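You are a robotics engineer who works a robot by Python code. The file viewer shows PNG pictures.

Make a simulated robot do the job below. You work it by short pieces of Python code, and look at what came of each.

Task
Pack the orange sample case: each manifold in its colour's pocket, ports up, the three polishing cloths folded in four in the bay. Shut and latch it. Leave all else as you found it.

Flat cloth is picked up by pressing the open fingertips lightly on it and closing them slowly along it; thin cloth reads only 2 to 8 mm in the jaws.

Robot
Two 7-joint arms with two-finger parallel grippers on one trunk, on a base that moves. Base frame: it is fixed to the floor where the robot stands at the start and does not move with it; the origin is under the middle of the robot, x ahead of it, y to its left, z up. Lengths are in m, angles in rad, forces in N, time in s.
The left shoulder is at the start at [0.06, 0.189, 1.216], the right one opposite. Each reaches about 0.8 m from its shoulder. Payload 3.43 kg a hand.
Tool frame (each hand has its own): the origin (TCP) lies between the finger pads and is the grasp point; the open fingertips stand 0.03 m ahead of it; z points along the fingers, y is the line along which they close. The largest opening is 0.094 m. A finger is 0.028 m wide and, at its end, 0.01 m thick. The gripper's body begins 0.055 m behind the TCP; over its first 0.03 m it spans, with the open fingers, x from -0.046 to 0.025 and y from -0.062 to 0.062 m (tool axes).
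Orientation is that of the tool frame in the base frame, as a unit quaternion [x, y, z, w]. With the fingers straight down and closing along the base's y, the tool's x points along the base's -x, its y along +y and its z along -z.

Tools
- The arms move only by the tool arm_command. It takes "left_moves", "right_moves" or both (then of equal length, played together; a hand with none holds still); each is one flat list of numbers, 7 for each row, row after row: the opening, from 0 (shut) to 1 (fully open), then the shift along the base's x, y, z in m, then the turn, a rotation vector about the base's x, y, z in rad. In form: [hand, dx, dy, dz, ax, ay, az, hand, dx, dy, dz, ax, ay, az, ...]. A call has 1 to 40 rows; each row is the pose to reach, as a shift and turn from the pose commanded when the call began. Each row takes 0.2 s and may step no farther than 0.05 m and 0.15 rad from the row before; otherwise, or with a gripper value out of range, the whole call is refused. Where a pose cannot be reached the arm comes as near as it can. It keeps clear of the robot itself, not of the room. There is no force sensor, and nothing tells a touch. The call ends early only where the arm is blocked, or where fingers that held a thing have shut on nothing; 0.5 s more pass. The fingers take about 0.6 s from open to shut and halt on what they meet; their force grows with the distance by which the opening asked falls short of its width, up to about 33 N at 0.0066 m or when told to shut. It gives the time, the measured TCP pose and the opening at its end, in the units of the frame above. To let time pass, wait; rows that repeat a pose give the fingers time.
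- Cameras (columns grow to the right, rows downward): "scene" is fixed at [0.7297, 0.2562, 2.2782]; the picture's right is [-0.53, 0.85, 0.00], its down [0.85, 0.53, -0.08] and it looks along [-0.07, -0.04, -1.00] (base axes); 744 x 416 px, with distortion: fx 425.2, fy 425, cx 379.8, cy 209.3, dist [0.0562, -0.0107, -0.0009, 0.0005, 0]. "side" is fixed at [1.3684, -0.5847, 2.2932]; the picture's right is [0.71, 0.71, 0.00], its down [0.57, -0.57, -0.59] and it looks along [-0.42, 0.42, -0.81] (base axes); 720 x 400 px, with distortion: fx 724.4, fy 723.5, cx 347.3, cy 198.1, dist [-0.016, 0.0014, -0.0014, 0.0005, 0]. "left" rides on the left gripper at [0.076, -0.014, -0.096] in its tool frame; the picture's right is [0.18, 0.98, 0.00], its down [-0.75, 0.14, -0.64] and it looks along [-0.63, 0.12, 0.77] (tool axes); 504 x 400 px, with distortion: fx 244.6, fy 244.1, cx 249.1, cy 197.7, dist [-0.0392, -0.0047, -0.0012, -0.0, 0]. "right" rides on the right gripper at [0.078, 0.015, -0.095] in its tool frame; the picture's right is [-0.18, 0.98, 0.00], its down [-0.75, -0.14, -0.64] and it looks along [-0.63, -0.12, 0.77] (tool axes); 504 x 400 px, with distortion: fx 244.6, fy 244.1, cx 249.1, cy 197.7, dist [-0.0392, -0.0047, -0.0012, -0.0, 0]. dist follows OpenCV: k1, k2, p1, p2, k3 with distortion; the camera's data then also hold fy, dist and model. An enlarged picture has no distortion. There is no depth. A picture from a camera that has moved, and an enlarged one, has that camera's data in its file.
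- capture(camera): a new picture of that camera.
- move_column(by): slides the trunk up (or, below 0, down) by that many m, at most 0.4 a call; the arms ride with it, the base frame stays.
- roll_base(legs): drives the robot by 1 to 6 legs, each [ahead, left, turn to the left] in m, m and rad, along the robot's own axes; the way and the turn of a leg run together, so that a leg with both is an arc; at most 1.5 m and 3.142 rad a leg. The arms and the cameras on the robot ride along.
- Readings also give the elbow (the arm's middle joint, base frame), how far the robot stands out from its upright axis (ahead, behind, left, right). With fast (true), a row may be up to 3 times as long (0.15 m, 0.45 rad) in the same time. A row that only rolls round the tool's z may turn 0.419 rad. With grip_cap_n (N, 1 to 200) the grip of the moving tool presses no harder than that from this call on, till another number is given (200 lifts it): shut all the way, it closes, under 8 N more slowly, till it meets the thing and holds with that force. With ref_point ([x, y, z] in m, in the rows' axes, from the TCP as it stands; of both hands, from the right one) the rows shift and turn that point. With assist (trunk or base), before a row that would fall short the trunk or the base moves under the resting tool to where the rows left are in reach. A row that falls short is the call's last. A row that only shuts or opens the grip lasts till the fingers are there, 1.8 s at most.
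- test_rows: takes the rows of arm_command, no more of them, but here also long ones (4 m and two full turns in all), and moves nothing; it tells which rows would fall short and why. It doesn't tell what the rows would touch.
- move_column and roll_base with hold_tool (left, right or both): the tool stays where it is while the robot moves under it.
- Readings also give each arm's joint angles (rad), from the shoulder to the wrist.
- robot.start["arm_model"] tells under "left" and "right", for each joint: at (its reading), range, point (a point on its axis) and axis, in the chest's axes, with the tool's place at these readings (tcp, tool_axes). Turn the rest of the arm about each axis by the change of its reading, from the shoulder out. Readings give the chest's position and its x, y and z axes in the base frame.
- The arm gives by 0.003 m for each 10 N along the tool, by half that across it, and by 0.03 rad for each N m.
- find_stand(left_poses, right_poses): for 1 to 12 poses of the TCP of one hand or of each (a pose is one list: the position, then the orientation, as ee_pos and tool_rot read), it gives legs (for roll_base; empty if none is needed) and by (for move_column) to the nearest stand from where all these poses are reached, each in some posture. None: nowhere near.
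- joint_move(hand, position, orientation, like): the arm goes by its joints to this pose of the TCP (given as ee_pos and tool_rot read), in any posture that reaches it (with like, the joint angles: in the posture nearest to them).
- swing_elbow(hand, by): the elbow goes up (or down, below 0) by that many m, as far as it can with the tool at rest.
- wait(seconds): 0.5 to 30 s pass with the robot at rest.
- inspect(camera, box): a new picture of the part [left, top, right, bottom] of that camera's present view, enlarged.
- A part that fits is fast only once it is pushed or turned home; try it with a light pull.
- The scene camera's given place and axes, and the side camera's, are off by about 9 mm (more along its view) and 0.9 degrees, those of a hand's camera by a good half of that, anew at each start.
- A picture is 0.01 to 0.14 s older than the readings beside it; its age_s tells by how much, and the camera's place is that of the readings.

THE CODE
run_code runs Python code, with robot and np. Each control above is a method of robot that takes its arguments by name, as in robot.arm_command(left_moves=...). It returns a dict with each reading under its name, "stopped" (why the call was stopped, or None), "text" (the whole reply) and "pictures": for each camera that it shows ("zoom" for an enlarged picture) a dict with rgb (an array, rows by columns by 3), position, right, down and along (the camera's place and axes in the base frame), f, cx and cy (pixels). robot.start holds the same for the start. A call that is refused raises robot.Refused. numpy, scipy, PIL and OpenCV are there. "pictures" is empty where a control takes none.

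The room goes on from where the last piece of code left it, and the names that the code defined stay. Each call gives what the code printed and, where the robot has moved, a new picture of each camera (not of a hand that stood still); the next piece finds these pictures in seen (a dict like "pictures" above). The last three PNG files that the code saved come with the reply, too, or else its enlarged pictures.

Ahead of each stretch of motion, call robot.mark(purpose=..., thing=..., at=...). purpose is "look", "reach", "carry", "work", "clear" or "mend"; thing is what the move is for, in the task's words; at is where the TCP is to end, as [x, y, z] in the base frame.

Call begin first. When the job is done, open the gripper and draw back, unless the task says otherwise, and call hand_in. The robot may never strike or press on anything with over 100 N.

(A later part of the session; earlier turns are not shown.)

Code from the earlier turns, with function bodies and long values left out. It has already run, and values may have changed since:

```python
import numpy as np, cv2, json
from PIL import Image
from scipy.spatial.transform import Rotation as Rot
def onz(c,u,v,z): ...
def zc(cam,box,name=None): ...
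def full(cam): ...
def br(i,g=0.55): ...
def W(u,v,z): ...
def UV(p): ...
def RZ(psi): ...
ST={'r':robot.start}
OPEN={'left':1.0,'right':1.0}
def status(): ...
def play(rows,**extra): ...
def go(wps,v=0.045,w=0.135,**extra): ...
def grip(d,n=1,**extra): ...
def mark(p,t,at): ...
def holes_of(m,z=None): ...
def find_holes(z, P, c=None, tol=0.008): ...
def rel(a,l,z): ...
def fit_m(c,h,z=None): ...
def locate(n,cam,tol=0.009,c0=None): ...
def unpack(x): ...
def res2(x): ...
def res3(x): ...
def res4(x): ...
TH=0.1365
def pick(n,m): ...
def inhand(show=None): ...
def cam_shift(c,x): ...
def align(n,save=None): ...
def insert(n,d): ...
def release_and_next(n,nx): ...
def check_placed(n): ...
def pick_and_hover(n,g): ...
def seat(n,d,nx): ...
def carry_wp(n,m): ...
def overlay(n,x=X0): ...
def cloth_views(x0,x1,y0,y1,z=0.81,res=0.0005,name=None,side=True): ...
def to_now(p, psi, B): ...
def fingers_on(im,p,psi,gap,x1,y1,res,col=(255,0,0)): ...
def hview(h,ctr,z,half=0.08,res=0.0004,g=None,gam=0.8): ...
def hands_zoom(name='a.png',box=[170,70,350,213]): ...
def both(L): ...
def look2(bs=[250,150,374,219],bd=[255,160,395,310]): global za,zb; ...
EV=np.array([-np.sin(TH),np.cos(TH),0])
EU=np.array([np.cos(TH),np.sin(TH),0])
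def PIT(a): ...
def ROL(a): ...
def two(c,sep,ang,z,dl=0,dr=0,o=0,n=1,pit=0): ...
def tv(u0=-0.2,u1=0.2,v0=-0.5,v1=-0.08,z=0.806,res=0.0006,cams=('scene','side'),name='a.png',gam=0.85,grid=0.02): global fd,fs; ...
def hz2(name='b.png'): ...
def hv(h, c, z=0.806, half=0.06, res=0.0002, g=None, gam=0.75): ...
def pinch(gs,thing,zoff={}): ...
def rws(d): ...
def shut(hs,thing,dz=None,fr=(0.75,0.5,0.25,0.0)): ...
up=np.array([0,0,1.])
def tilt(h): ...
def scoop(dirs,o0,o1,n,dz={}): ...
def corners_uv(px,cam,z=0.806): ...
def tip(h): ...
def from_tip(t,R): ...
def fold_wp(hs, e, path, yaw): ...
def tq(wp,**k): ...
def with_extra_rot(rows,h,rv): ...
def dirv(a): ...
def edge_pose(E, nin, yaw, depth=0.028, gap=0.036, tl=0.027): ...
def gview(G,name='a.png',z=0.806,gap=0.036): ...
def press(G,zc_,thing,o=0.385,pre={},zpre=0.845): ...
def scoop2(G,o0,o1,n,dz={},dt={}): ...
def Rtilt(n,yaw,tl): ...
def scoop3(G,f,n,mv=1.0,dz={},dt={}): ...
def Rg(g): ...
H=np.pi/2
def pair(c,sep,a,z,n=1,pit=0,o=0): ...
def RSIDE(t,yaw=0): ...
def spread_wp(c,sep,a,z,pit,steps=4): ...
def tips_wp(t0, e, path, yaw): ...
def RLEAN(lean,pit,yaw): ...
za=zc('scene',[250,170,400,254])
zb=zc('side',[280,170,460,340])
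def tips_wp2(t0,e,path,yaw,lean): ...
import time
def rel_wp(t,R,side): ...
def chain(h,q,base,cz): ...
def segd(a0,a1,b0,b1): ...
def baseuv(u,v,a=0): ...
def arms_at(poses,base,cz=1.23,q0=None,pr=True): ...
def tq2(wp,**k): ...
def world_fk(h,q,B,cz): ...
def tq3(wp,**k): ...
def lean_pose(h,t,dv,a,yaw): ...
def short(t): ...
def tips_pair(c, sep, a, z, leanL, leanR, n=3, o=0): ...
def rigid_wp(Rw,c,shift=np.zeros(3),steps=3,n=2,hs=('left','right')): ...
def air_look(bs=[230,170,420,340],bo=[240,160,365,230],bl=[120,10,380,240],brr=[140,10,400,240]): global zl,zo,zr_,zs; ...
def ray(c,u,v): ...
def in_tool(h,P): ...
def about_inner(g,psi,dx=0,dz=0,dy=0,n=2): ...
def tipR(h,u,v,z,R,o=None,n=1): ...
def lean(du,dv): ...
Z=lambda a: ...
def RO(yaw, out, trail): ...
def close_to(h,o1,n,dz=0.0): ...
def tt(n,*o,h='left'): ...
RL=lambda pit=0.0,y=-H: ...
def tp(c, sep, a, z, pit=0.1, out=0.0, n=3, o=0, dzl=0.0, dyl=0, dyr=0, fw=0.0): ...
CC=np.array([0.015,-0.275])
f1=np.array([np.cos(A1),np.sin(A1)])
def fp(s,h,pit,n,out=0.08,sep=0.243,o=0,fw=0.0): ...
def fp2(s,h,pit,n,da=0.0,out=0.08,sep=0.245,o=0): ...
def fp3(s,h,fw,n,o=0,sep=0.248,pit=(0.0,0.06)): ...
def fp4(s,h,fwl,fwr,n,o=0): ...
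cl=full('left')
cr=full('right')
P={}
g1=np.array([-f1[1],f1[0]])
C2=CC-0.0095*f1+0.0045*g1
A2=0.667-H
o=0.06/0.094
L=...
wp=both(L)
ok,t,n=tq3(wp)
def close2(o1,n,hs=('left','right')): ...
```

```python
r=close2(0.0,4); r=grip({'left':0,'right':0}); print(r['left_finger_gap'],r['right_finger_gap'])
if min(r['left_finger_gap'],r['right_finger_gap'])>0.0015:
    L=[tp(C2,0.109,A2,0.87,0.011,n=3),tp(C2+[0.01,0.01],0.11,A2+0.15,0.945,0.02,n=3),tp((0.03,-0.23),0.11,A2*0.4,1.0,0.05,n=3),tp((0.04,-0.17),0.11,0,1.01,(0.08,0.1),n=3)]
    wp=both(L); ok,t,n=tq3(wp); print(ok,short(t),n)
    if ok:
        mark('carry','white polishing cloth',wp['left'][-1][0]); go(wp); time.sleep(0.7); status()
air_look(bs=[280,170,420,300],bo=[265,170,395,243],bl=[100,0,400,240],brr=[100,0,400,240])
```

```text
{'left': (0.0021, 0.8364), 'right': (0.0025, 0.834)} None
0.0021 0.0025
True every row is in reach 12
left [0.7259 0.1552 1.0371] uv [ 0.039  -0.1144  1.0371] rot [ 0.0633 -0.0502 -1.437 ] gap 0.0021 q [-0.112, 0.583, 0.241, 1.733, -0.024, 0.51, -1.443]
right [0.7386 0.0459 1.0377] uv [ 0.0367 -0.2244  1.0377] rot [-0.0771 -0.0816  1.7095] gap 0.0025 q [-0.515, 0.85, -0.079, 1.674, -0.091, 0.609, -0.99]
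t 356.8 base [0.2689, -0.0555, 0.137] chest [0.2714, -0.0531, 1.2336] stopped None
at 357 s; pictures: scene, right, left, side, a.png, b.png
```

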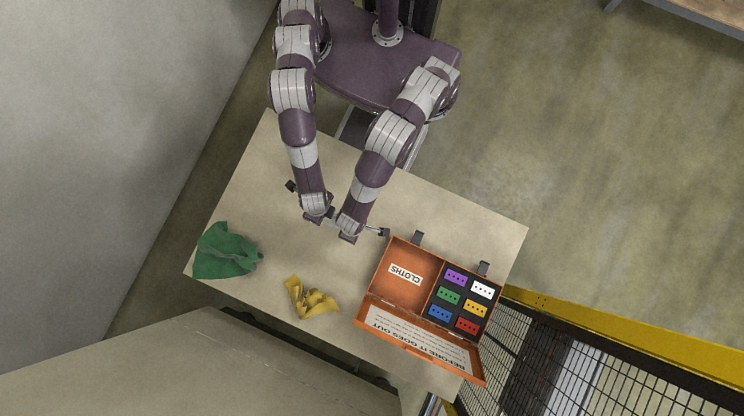

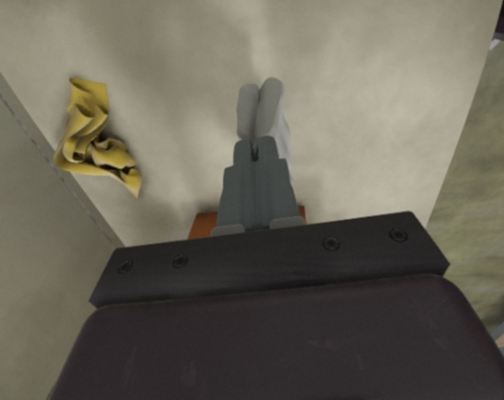

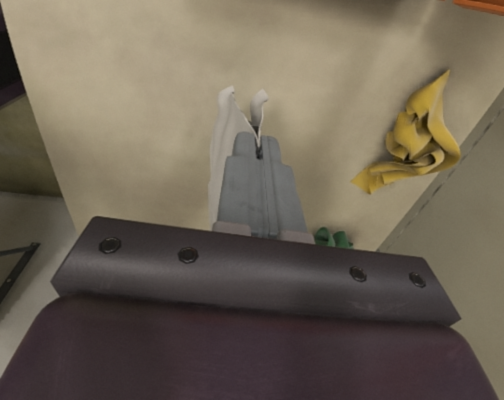

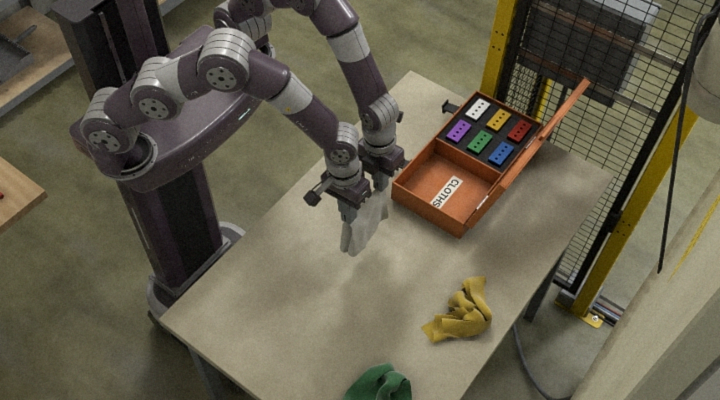

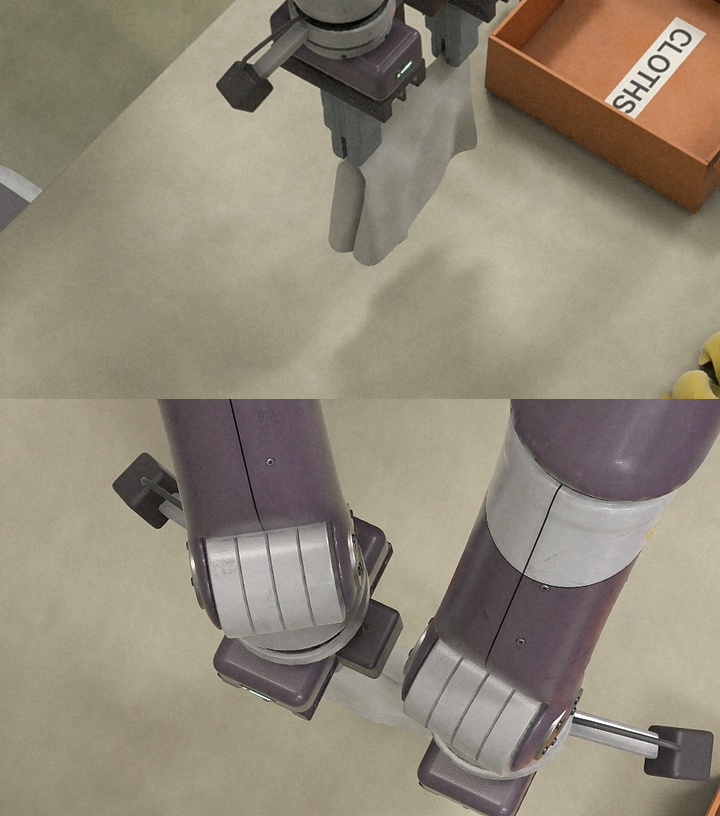

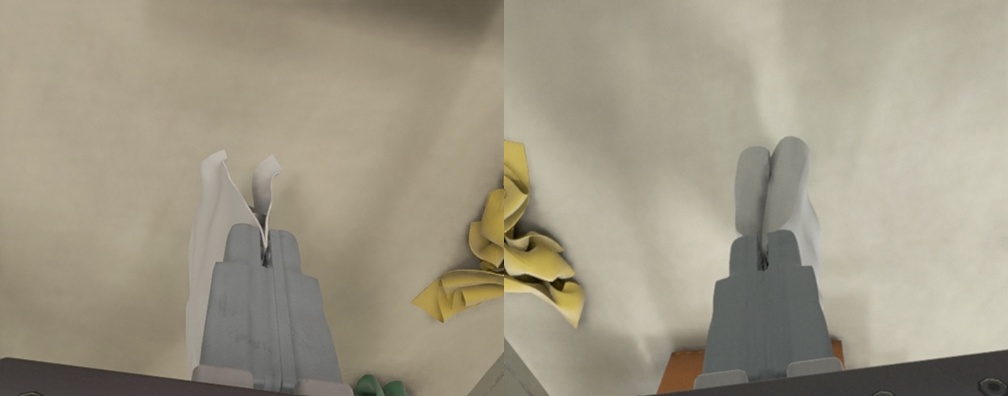

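```python
air_look(bs=[320,185,405,265],bo=[305,200,355,228],bl=[195,70,295,170],brr=[215,60,315,160])
```

```text
at 357 s; pictures: a.png, b.png
```

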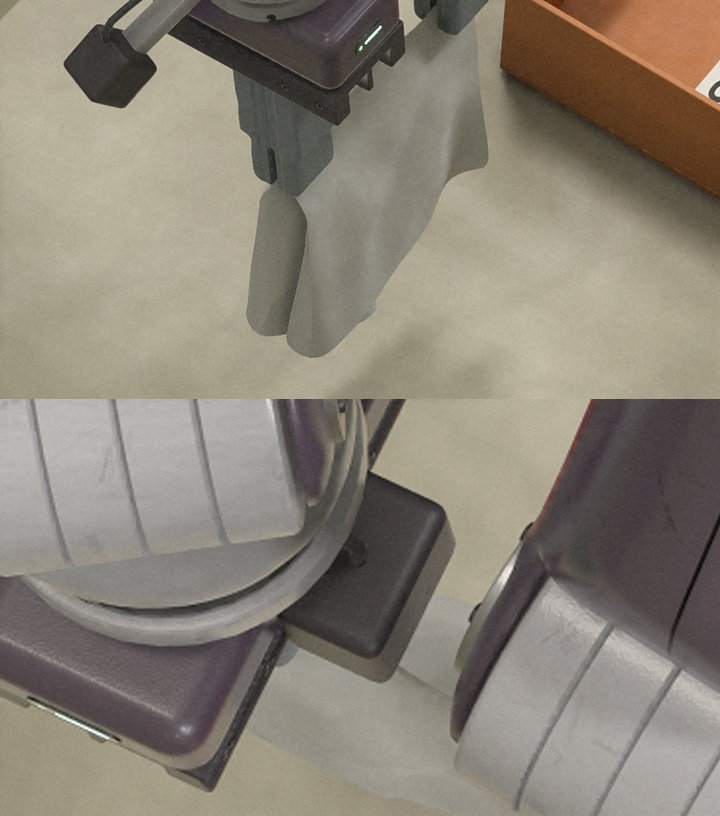

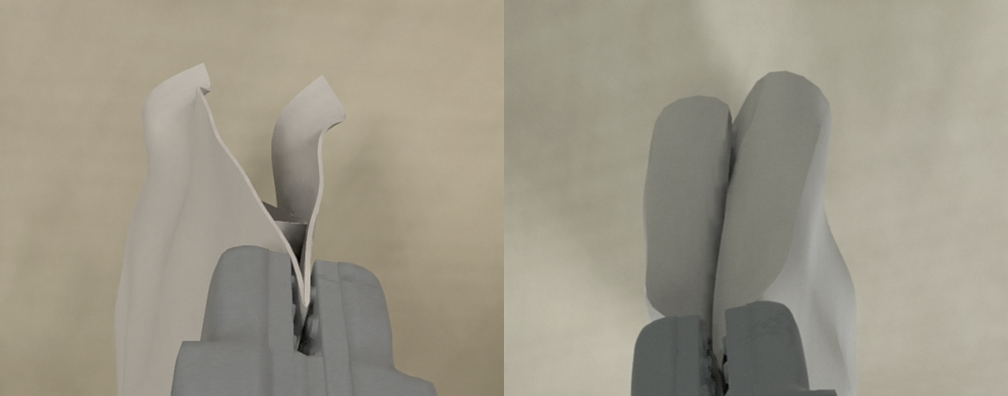

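```python
best=None
for sh in [(0,-0.08,0.0),(-0.02,-0.12,0.0),(-0.03,-0.16,0.0)]:
    wp=rigid_wp(ROL(-0.75),tip('right'),shift=sh[0]*EU+sh[1]*EV+sh[2]*up,steps=4)
    ok,t,n=tq3(wp); print(sh,ok,short(t),n)
    if ok and best is None: best=wp; arms_at({h:wp[h][-1][:2] for h in wp},ST['r']['robot x, y, heading'])
if best:
    mark('mend','white polishing cloth',best['left'][-1][0]); go(best); time.sleep(1.0); status()
    air_look(bs=[255,200,385,320],bo=[255,170,375,238],bl=[170,20,330,180],brr=[170,20,340,180])
```

```text
(0, -0.08, 0.0) False right hand would fall short: row 5, 6, 7, 8 (row 5: joint 6 at its end (1 is at the shoulder); short by 0.003 m and 0.052 rad 8
(-0.02, -0.12, 0.0) False right hand would fall short: row 6, 7, 8 (row 6: joint 6 at its end (1 is at the shoulder); short by 0.005 m and 0.035 rad 8
(-0.03, -0.16, 0.0) False right hand would fall short: row 8 (row 8: joint 3, 6 at its end (1 is at the shoulder); short by 0.017 m and 0.105 rad 8
at 357 s; pictures: scene, side
```

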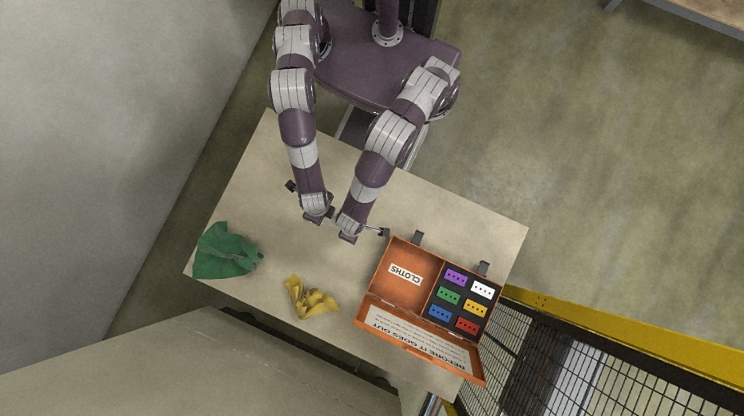

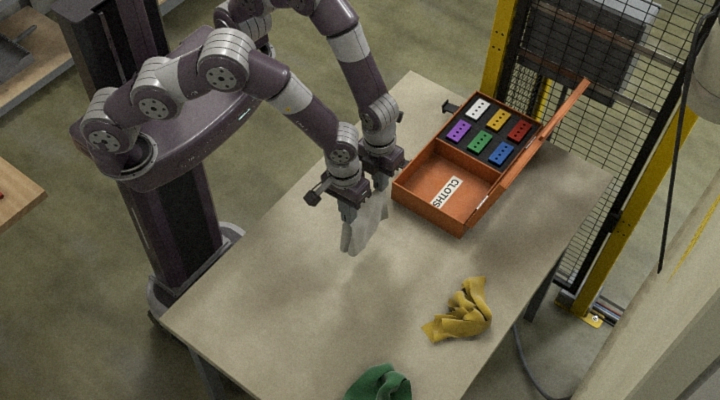

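```python
def tilted(cR,zR,a,phi,sep=0.11,fw=0.0,n=2,o=0):
    # right tip at (cR,zR); hand line angle a; left hand lowered by the tilt phi; fw: lean along dirv(a)
    Q=Rot.from_rotvec(-phi*dirv(a)); e=Q.apply(dirv(a+H)); tR=W(cR[0],cR[1],zR); tL=tR+sep*e
    Lw=Rot.from_rotvec(-fw*dirv(a+H))
    Rl=Q*Lw*RZ(TH+a-H); Rr=Q*Lw*RZ(TH+a+H)
    return (from_tip(tL,Rl),Rl,o,n),(from_tip(tR,Rr),Rr,o,n)
print(UV(tip('right')))
best=None
for c in [(0.09,-0.24),(0.08,-0.28),(0.06,-0.32)]:
    L=[tilted((0.045+0.5*(c[0]-0.045),-0.225+0.5*(c[1]+0.225)),1.012,0.4,0.33,fw=0.08,n=3),tilted(c,1.012,0.7,0.75,fw=0.05,n=4)]
    wp=both(L); ok,t,n=tq3(wp); print(c,ok,short(t),n); arms_at({h:wp[h][-1][:2] for h in wp},ST['r']['robot x, y, heading'])
    if ok and best is None: best=wp
if best:
    mark('mend','white polishing cloth',best['left'][-1][0]); go(best); time.sleep(1.0); status()
    air_look(bs=[290,200,420,320],bo=[265,180,385,248],bl=[170,20,330,180],brr=[170,20,340,180])
```

```text
[ 0.0397 -0.2245  1.0078]
(0.09, -0.24) True every row is in reach 8
   left [ 0.03  0.05  1.63  1.01  1.76  0.54 -2.52] err 0.0000 elbow [-0.222 -0.068  1.337]
   right [-0.73  1.05 -0.07  1.48 -0.99  0.95 -0.84] err 0.0000 elbow [-0.17  -0.258  1.37 ]
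   elbow dist 0.200 forearm dist 0.104
(0.08, -0.28) True every row is in reach 8
   left [-0.1   0.02  1.65  1.04  1.94  0.49 -2.59] err 0.0000 elbow [-0.228 -0.089  1.34 ]
   right [-0.68  0.94 -0.01  1.63 -1.1   0.87 -0.74] err 0.0000 elbow [-0.17  -0.277  1.391]
   elbow dist 0.203 forearm dist 0.105
(0.06, -0.32) True every row is in reach 8
   left [-0.25  0.71  0.46  2.   -0.53 -0.78 -0.08] err 0.0000 elbow [-0.129 -0.138  1.38 ]
   right [-0.64  0.81  0.09  1.78 -1.23  0.8  -0.61] err 0.0000 elbow [-0.174 -0.295  1.41 ]
   elbow dist 0.167 forearm dist 0.087
left [0.7166 0.1033 0.9589] uv [ 0.0227 -0.1646  0.9589] rot [-0.2279 -0.7338 -0.6732] gap 0.0021 q [0.016, 0.23, 1.306, 1.323, 2.044, 0.586, -2.826]
right [0.7781 0.0506 1.0334] uv [ 0.0765 -0.2251  1.0334] rot [-0.9089  0.2907  2.2813] gap 0.0025 q [-0.73, 1.047, -0.079, 1.499, -0.998, 0.942, -0.827]
t 360.2 base [0.2689, -0.0555, 0.137] chest [0.271, -0.0528, 1.234] stopped None
at 361 s; pictures: scene, right, left, side, a.png, b.png
```

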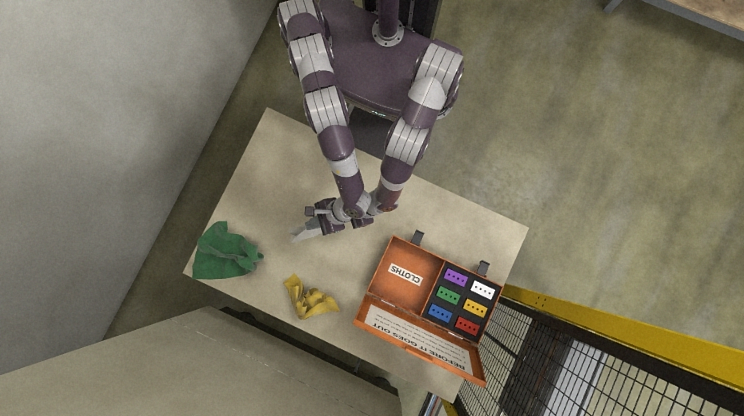

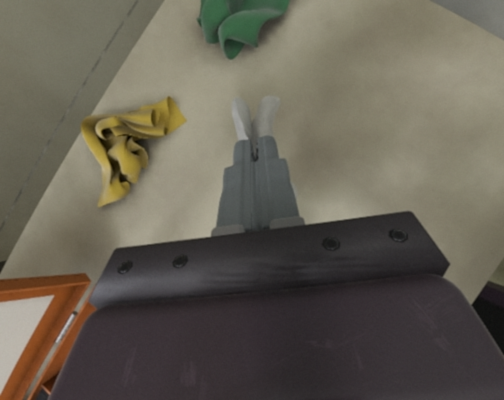

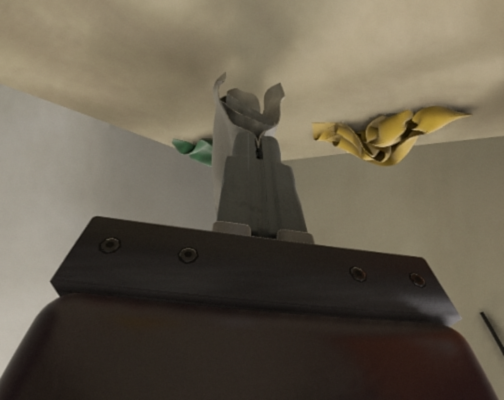

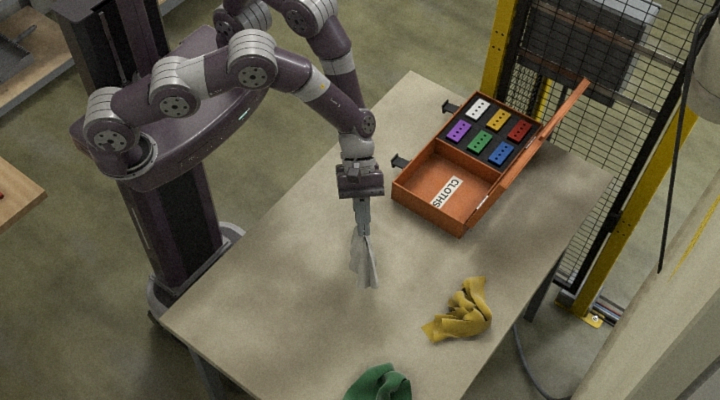

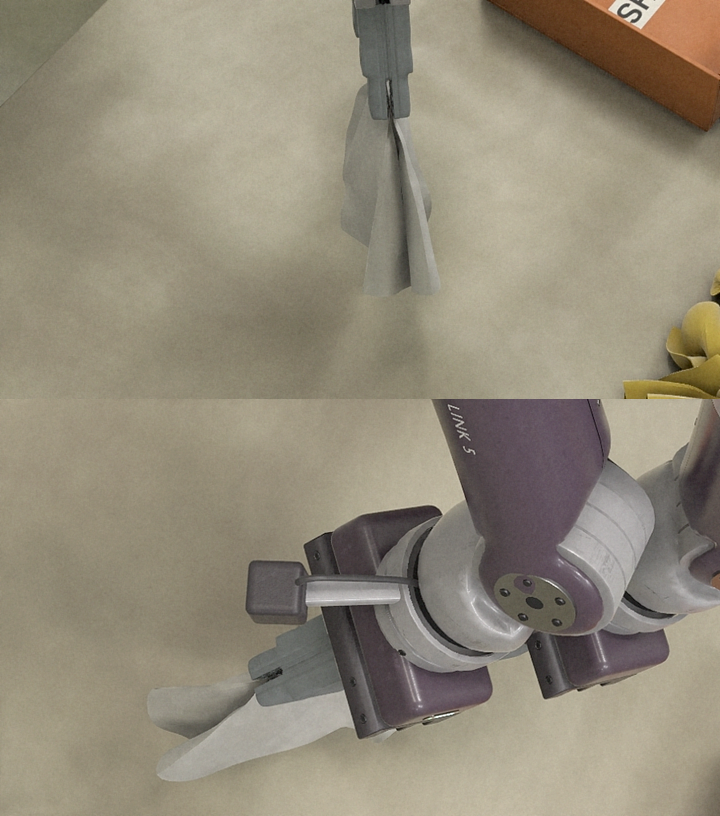

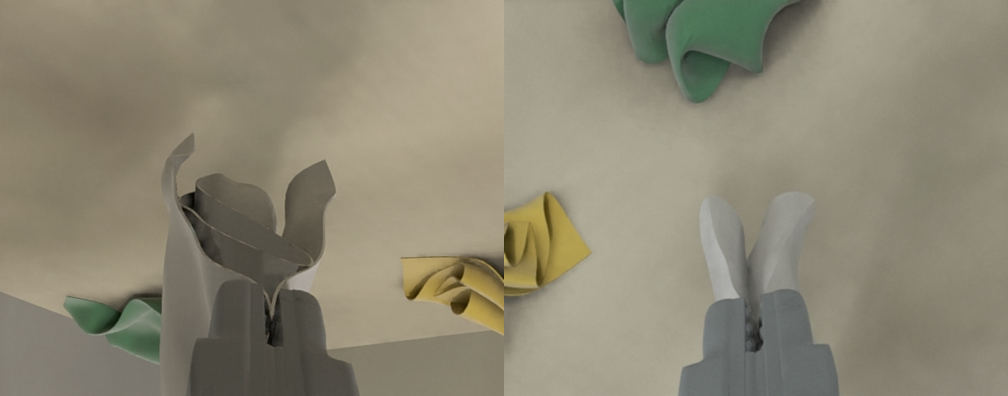

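```python
L=[tilted((0.04,-0.27),0.985,0.35,0.35,fw=0.05,n=3),tp((-0.025,-0.225),0.11,0,0.945,0.03,n=4),tp((0.0,-0.225),0.11,0,0.905,0.02,n=2),tp((0.055,-0.225),0.11,0,0.86,0.02,n=3),tp((0.115,-0.225),0.11,0,0.822,(0.02,0.06),n=3)]
L+=[tp((0.13,-0.225),0.11,0,0.822,(0.02,0.08),n=3,o=0.33),tp((0.14,-0.225),0.12,0,0.87,(0.05,0.15),n=2,o=0.42)]
wp=both(L); ok,t,n=tq3(wp); print(ok,short(t),n)
if ok:
    mark('mend','white polishing cloth',wp['left'][4][0]); go(wp); status()
    hands_zoom('b.png',[0,0,503,399]); tv(-0.08,0.24,-0.38,-0.06,res=0.0005,name='c.png')
```

```text
True every row is in reach 23
left [0.8315 0.1184 0.9001] uv [ 0.1386 -0.1652  0.9001] rot [ 0.0393 -0.0371 -1.4373] gap 0.0393 q [-0.183, 1.295, -0.019, 1.161, -0.012, 0.653, -1.382]
right [ 0.8442 -0.0013  0.9003] uv [ 0.1349 -0.2855  0.9003] rot [-0.1201 -0.1269  1.7047] gap 0.0391 q [-0.326, 1.299, -0.054, 1.227, -0.112, 0.527, -1.154]
t 366.6 base [0.2689, -0.0555, 0.137] chest [0.2723, -0.0531, 1.2341] stopped None
at 367 s; pictures: scene, right, left, side, b.png, c.png
```

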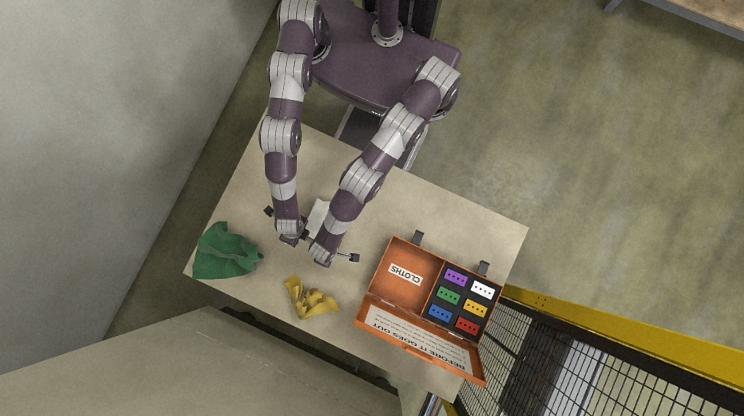

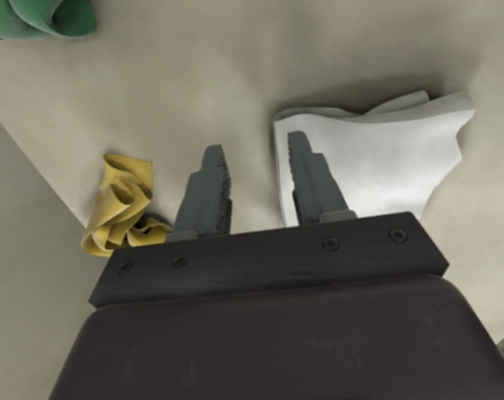

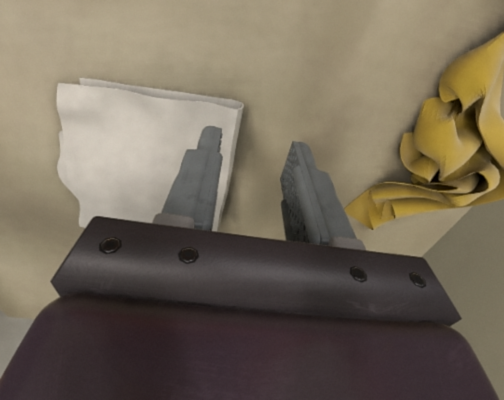

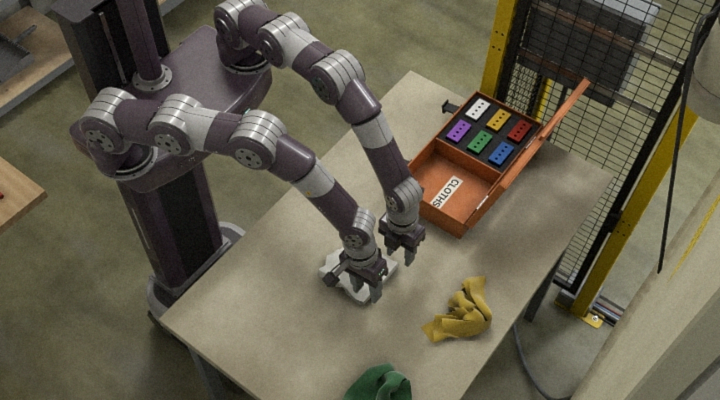

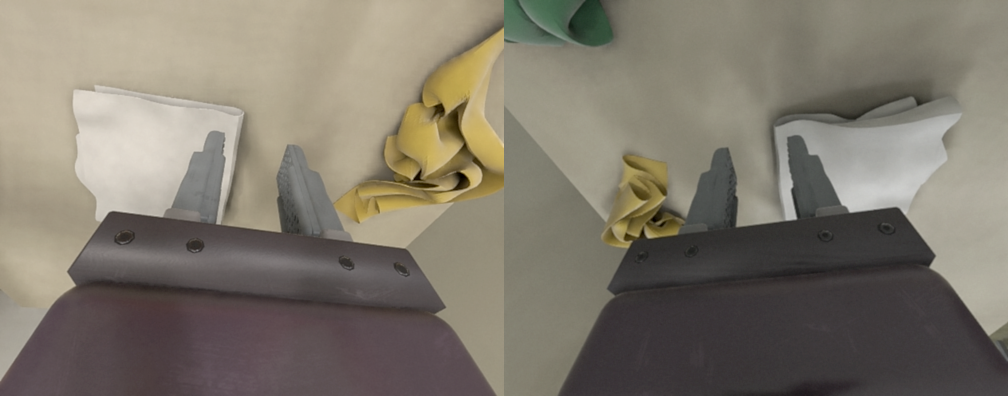

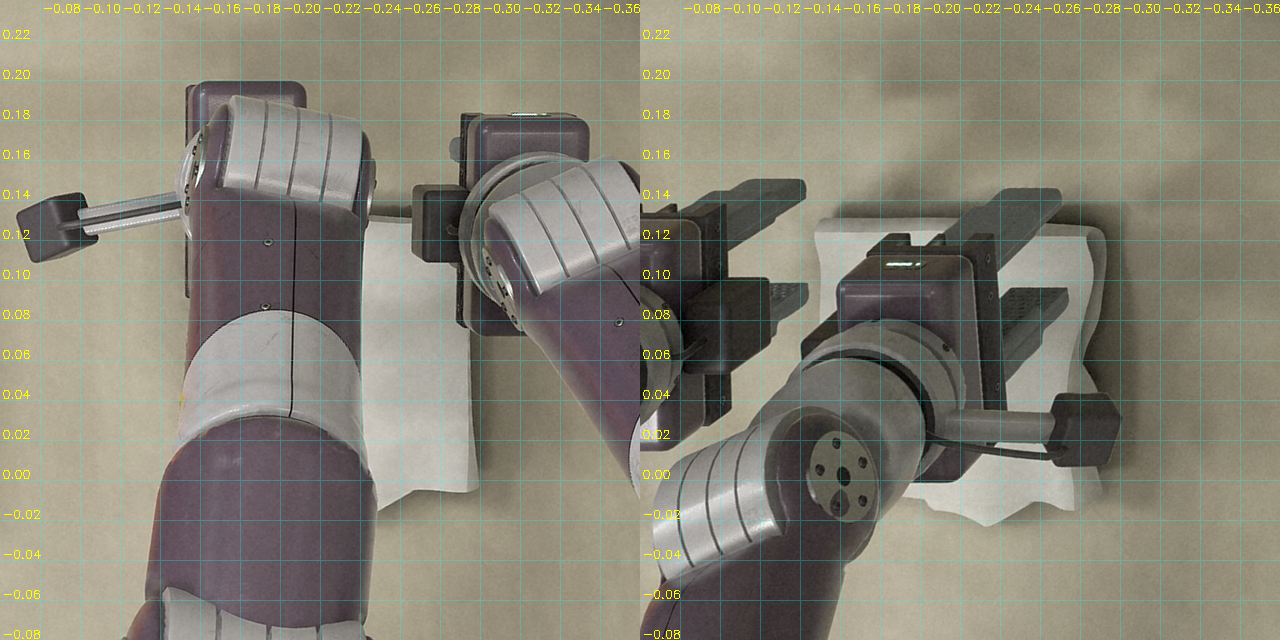

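```python
cl=full('left'); print(UV(onz(cl,57,83,0.808)),UV(onz(cl,80,79,0.805)),UV(onz(cl,243,104,0.808)))
wl=[(W(0.09,-0.07,0.95),PIT(0.04)*RZ(TH-1.0),0.44,4),(W(0.03,0.02,0.97),PIT(0.03)*RZ(TH-0.3),0.44,5)]
wr=[(W(0.08,-0.25,0.92),PIT(0.05)*RZ(TH+0.9),0.46,4),(W(0.012,-0.17,0.89),PIT(0.012)*RZ(TH),0.5,6)]
wp={'left':wl,'right':wr}; ok,t,n=tq3(wp); print(ok,short(t),n)
if ok:
    mark('mend','white polishing cloth',wr[-1][0]); go(wp); status()
    Image.fromarray(hv('right',(0.02,-0.18),z=0.807,half=0.07,res=0.0002)).save('b.png')
    tv(-0.08,0.24,-0.38,-0.06,res=0.0005,name='c.png')
    Image.fromarray(br(zc('left',[0,60,220,260])['rgb'],0.8)).save('a.png')
```

```text
[ 0.0025 -0.1639  0.808 ] [ 0.017  -0.1594  0.805 ] [ 0.1339 -0.1556  0.808 ]
True every row is in reach 13
left [0.6987 0.2874 0.9704] uv [0.03   0.0203 0.9704] rot [ 0.006  -0.026  -0.1663] gap 0.0393 q [0.216, 0.81, 0.155, 1.726, 0.009, 0.421, -0.529]
right [0.7073 0.0965 0.89  ] uv [ 0.0126 -0.17    0.89  ] rot [ 0.     -0.014   0.1361] gap 0.0451 q [-0.618, 1.197, 0.044, 1.36, -0.019, 0.525, 0.635]
t 370.8 base [0.2689, -0.0555, 0.137] chest [0.2712, -0.0521, 1.2342] stopped None
at 371 s; pictures: scene, right, left, side, b.png, c.png, a.png
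```

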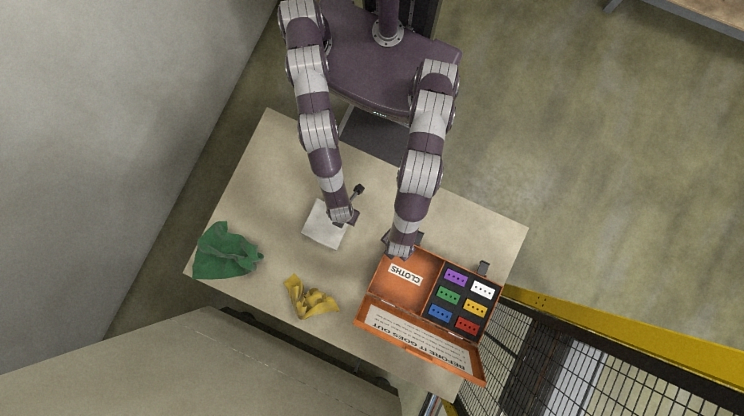

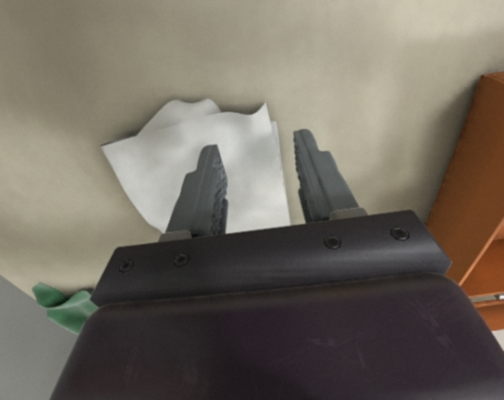

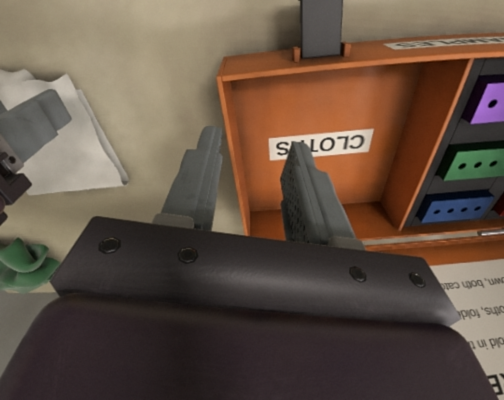

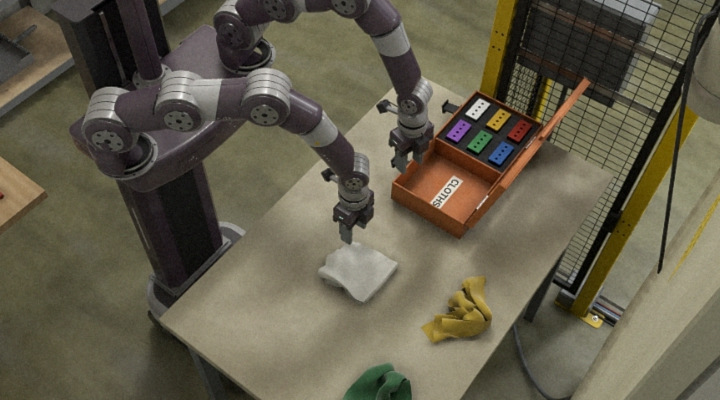

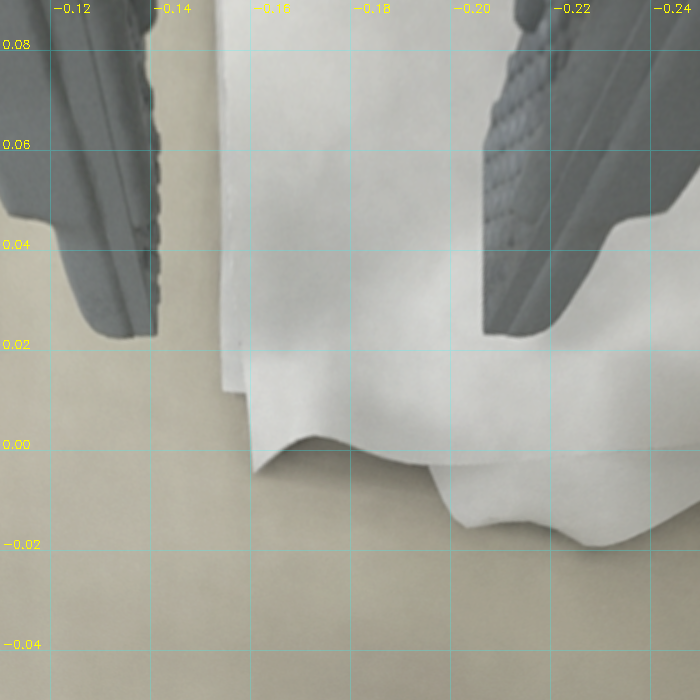

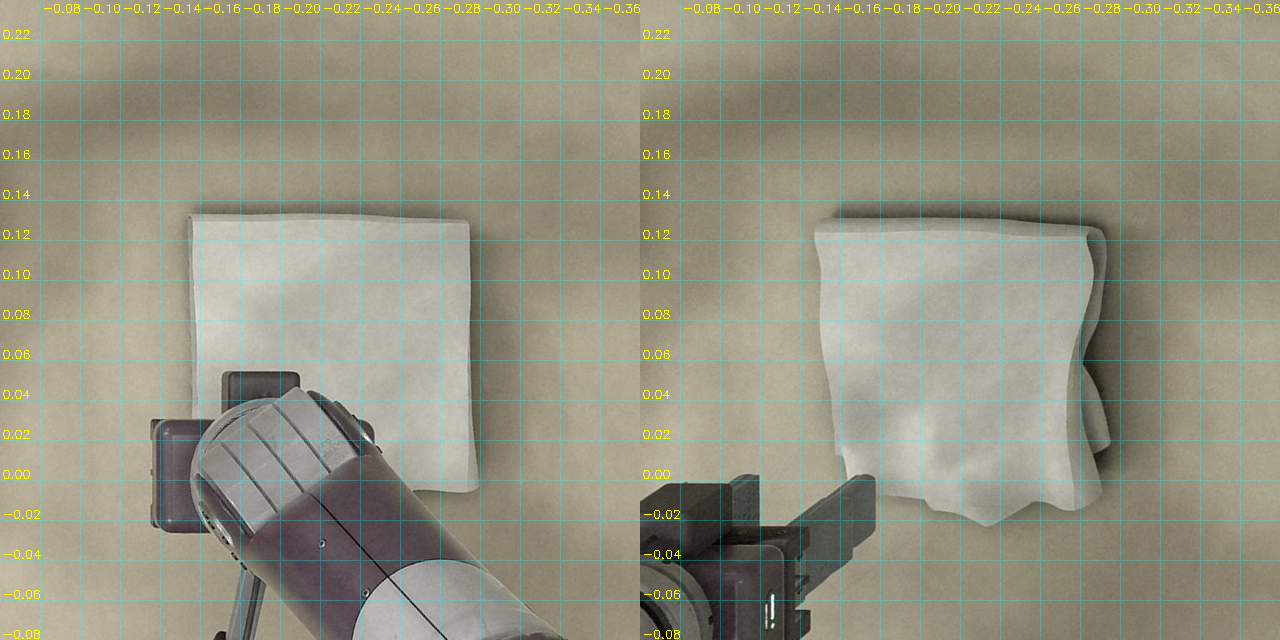

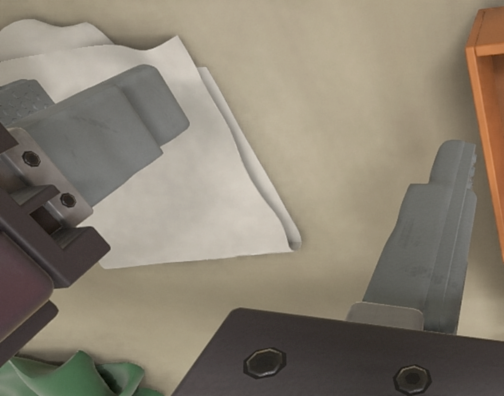

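```python
G={'right':(W(0.004,-0.174,0),PIT(0.01)*Rtilt(dirv(-H),0,0.012),dirv(-H))}
zc_=0.8332
wp={'right':[([*G['right'][0][:2],0.847],G['right'][1],0.44,1),([*G['right'][0][:2],zc_],G['right'][1],0.44,2)]}
mark('reach','white polishing cloth',wp['right'][-1][0]); r=go(wp); lag=r['right_ee_pos'][2]-zc_; print('lag',lag,tilt('right'),r['stopped'])
a=zc('right',[170,80,350,223])['rgb']
if 0.0008<lag<0.004 and not r['stopped']:
    r=scoop3(G,0.4,4)
b=zc('right',[170,80,350,223])['rgb']
Image.fromarray(br(np.hstack([a,b]),0.8)).save('a.png')
```

```text
lag 0.0024999999999999467 [ 0.0109 -0.0168] None
gaps {'right': 0.0168} z {'right': 0.836} 373.2
at 373 s; pictures: scene, right, side, a.png
```

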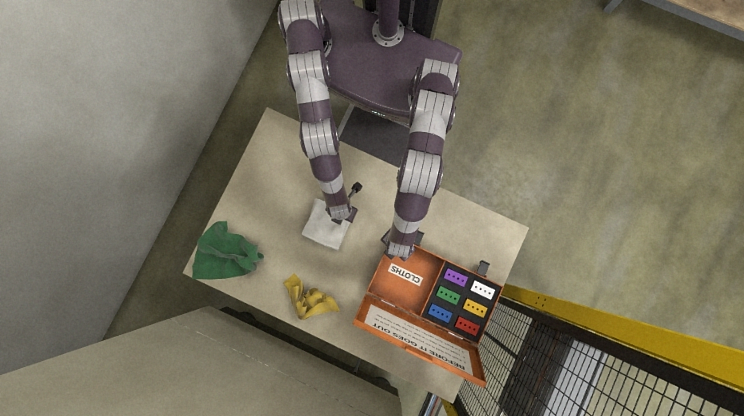

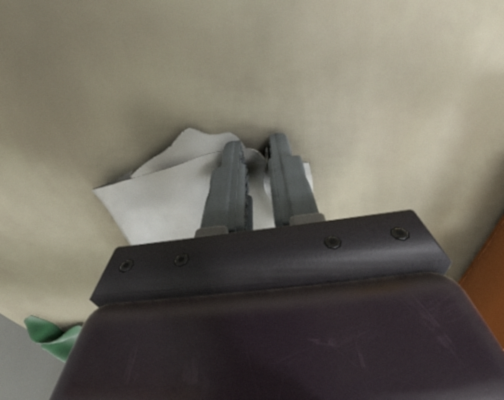

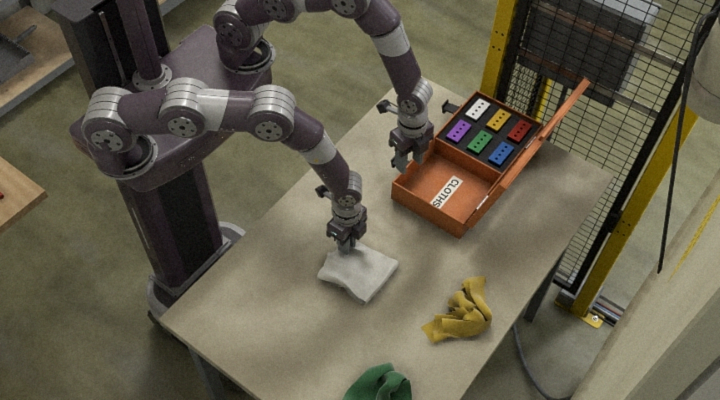

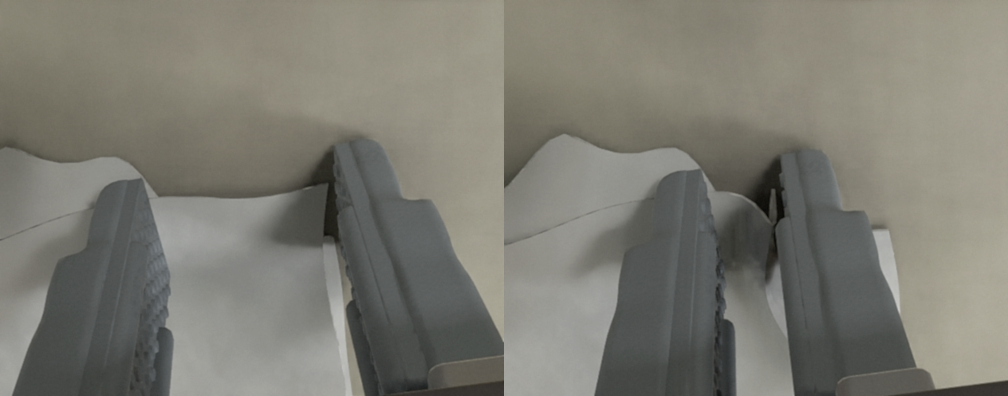

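```python
r=scoop3(G,0.0,3); r=grip({'right':0}); print(r['right_finger_gap'])
if r['right_finger_gap']>0.0012:
    wr=[tipR('right',0.012,-0.215,0.85,PIT(0.02)*RZ(TH+0.1),0,2),tipR('right',0.05,-0.30,0.89,PIT(0.03)*RZ(TH+0.8),0,5),tipR('right',0.06,-0.325,0.89,PIT(0.03)*RZ(TH+1.15),0,3)]
    wl=[(W(0.03,0.005,0.97),PIT(0.03)*RZ(TH-0.28),0.44,2),(W(0.025,-0.11,0.925),PIT(0.02)*RZ(TH-0.1),0.44,5),(W(0.022,-0.165,0.885),PIT(0.012)*RZ(TH-0.05),0.44,3)]
    wp={'left':wl,'right':wr}; ok,t,n=tq3(wp); print(ok,short(t),n)
    if ok:
        mark('reach','white polishing cloth',wl[-1][0]); go(wp); status()
        Image.fromarray(hv('left',(0.04,-0.18),z=0.805,half=0.07,res=0.0002)).save('b.png')
        tv(-0.08,0.24,-0.38,-0.06,res=0.0005,name='c.png')
```

```text
gaps {'right': 0.0027} z {'right': 0.836} 374.4
0.0027
True every row is in reach 11
left [0.7165 0.1029 0.8848] uv [ 0.0226 -0.1649  0.8848] rot [ 0.006 -0.006  0.088] gap 0.0393 q [-0.234, 1.011, 0.229, 1.59, -0.021, 0.304, 0.202]
right [ 0.7736 -0.0522  0.9172] uv [ 0.058  -0.3264  0.9172] rot [-0.0257 -0.0236  1.2813] gap 0.0022 q [-0.281, 1.03, 0.122, 1.52, -0.047, 0.44, -0.822]
t 378.1 base [0.2689, -0.0555, 0.137] chest [0.2716, -0.0533, 1.234] stopped None
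at 378 s; pictures: scene, right, left, side, b.png, c.png
```

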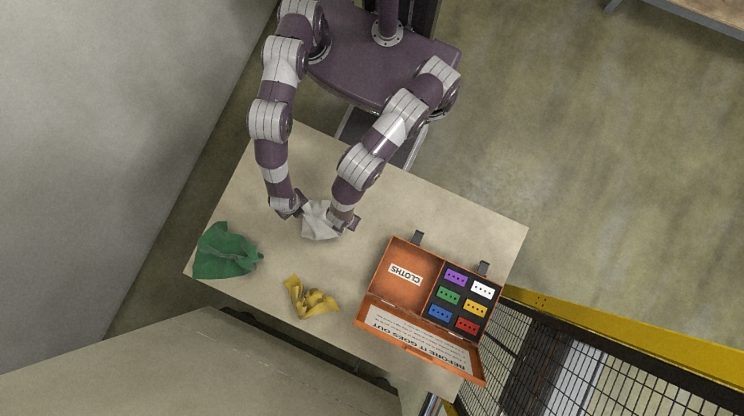

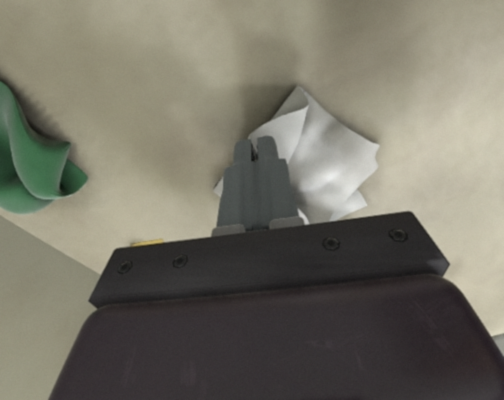

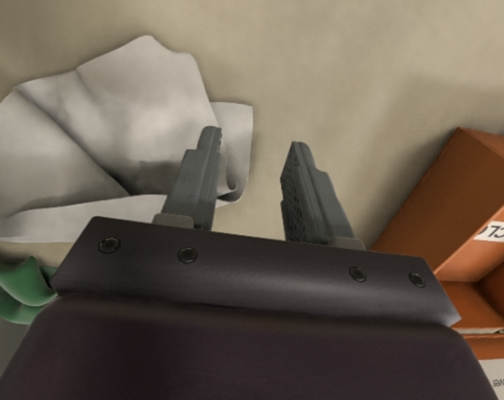

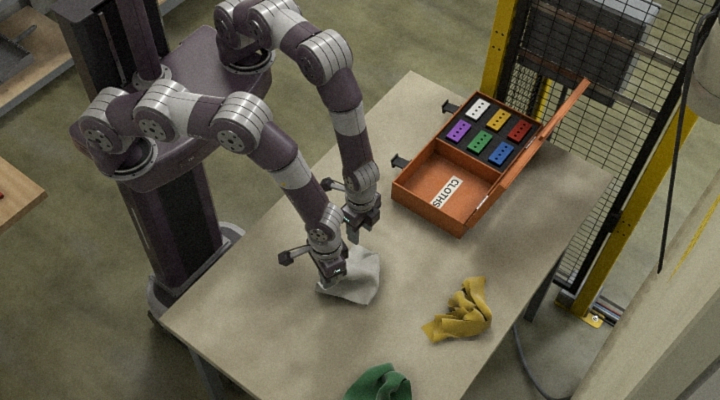

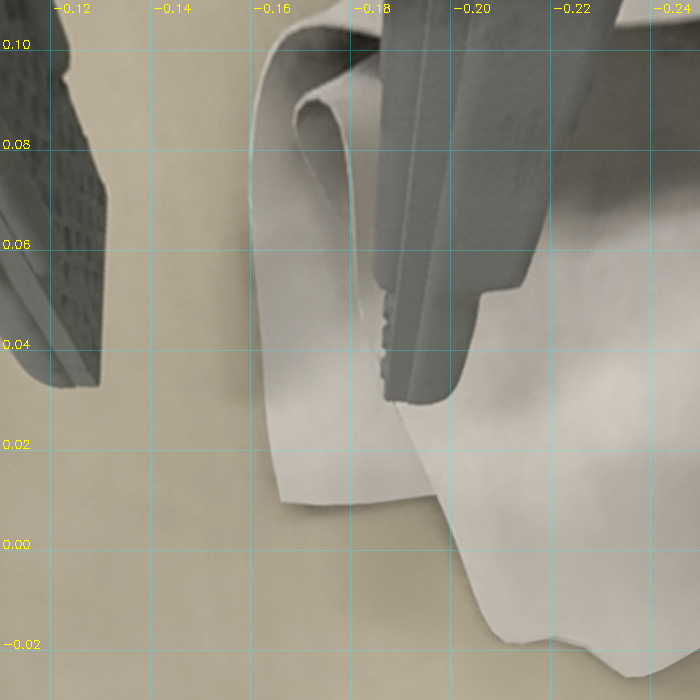

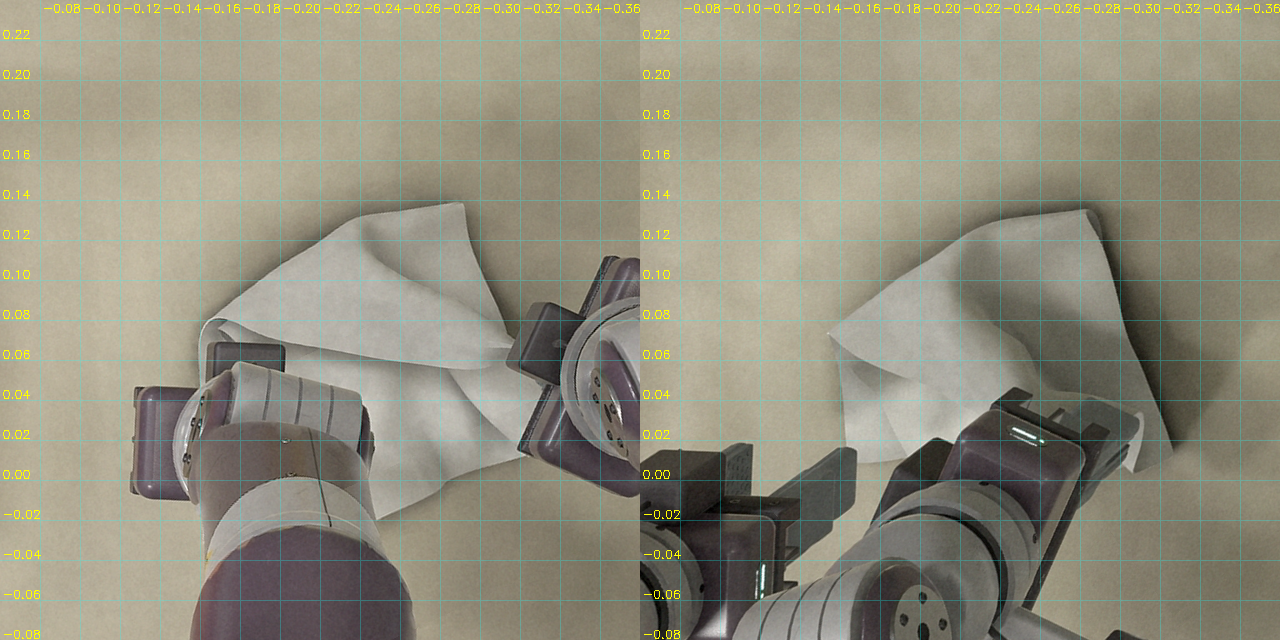

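```python
p,R,n=edge_pose((0.0215,-0.1645),-H+0.05,0.05,depth=0.035,gap=0.041,tl=0.022); G={'left':(p,PIT(0.01)*R,n)}
lag=press(G,{'left':0.8324},'white polishing cloth',o=0.44,pre={'left':0.013},zpre=0.848)
a=zc('left',[170,80,350,223])['rgb']
if lag and 0.001<lag['left']<0.004 and not ST['r']['stopped']:
    r=scoop3(G,0.4,4)
b=zc('left',[170,80,350,223])['rgb']; Image.fromarray(br(np.hstack([a,b]),0.8)).save('a.png')
```

```text
4 every row is in reach
lag {'left': 0.0027} {'left': array([ 0.021 , -0.0249])}
gaps {'left': 0.0166} z {'left': 0.8355} 381.0
at 381 s; pictures: scene, left, side, a.png
```

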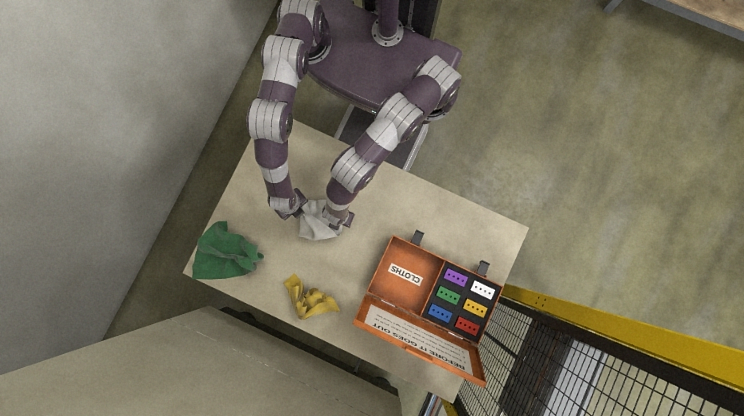

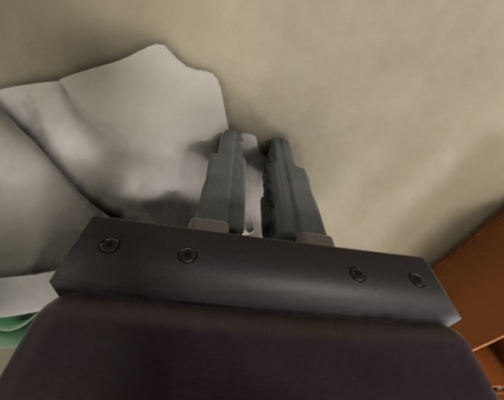

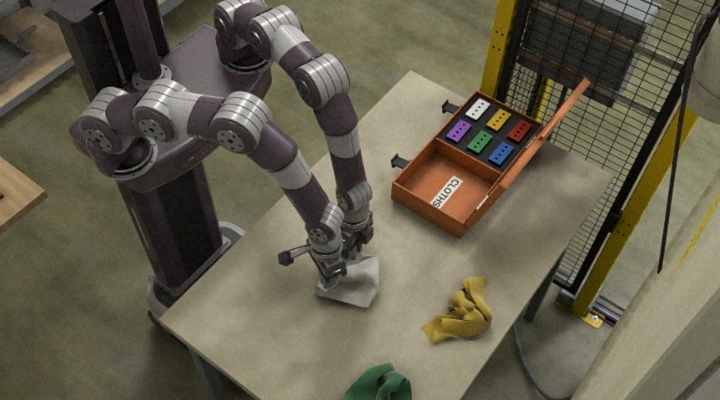

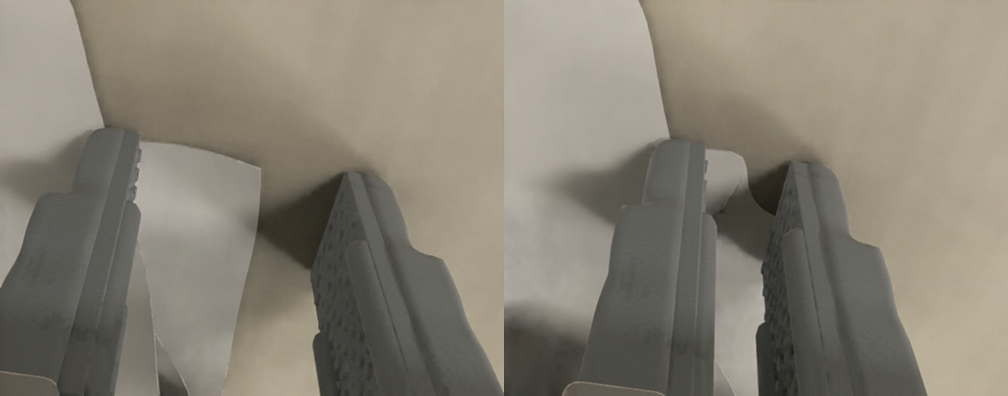

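```python
a=zc('left',[215,115,295,180])['rgb']; b=zc('right',[290,150,410,245])['rgb']; Image.fromarray(br(np.hstack([a,b]),0.65)).save('a.png')
```

```text
at 381 s; pictures: a.png
```

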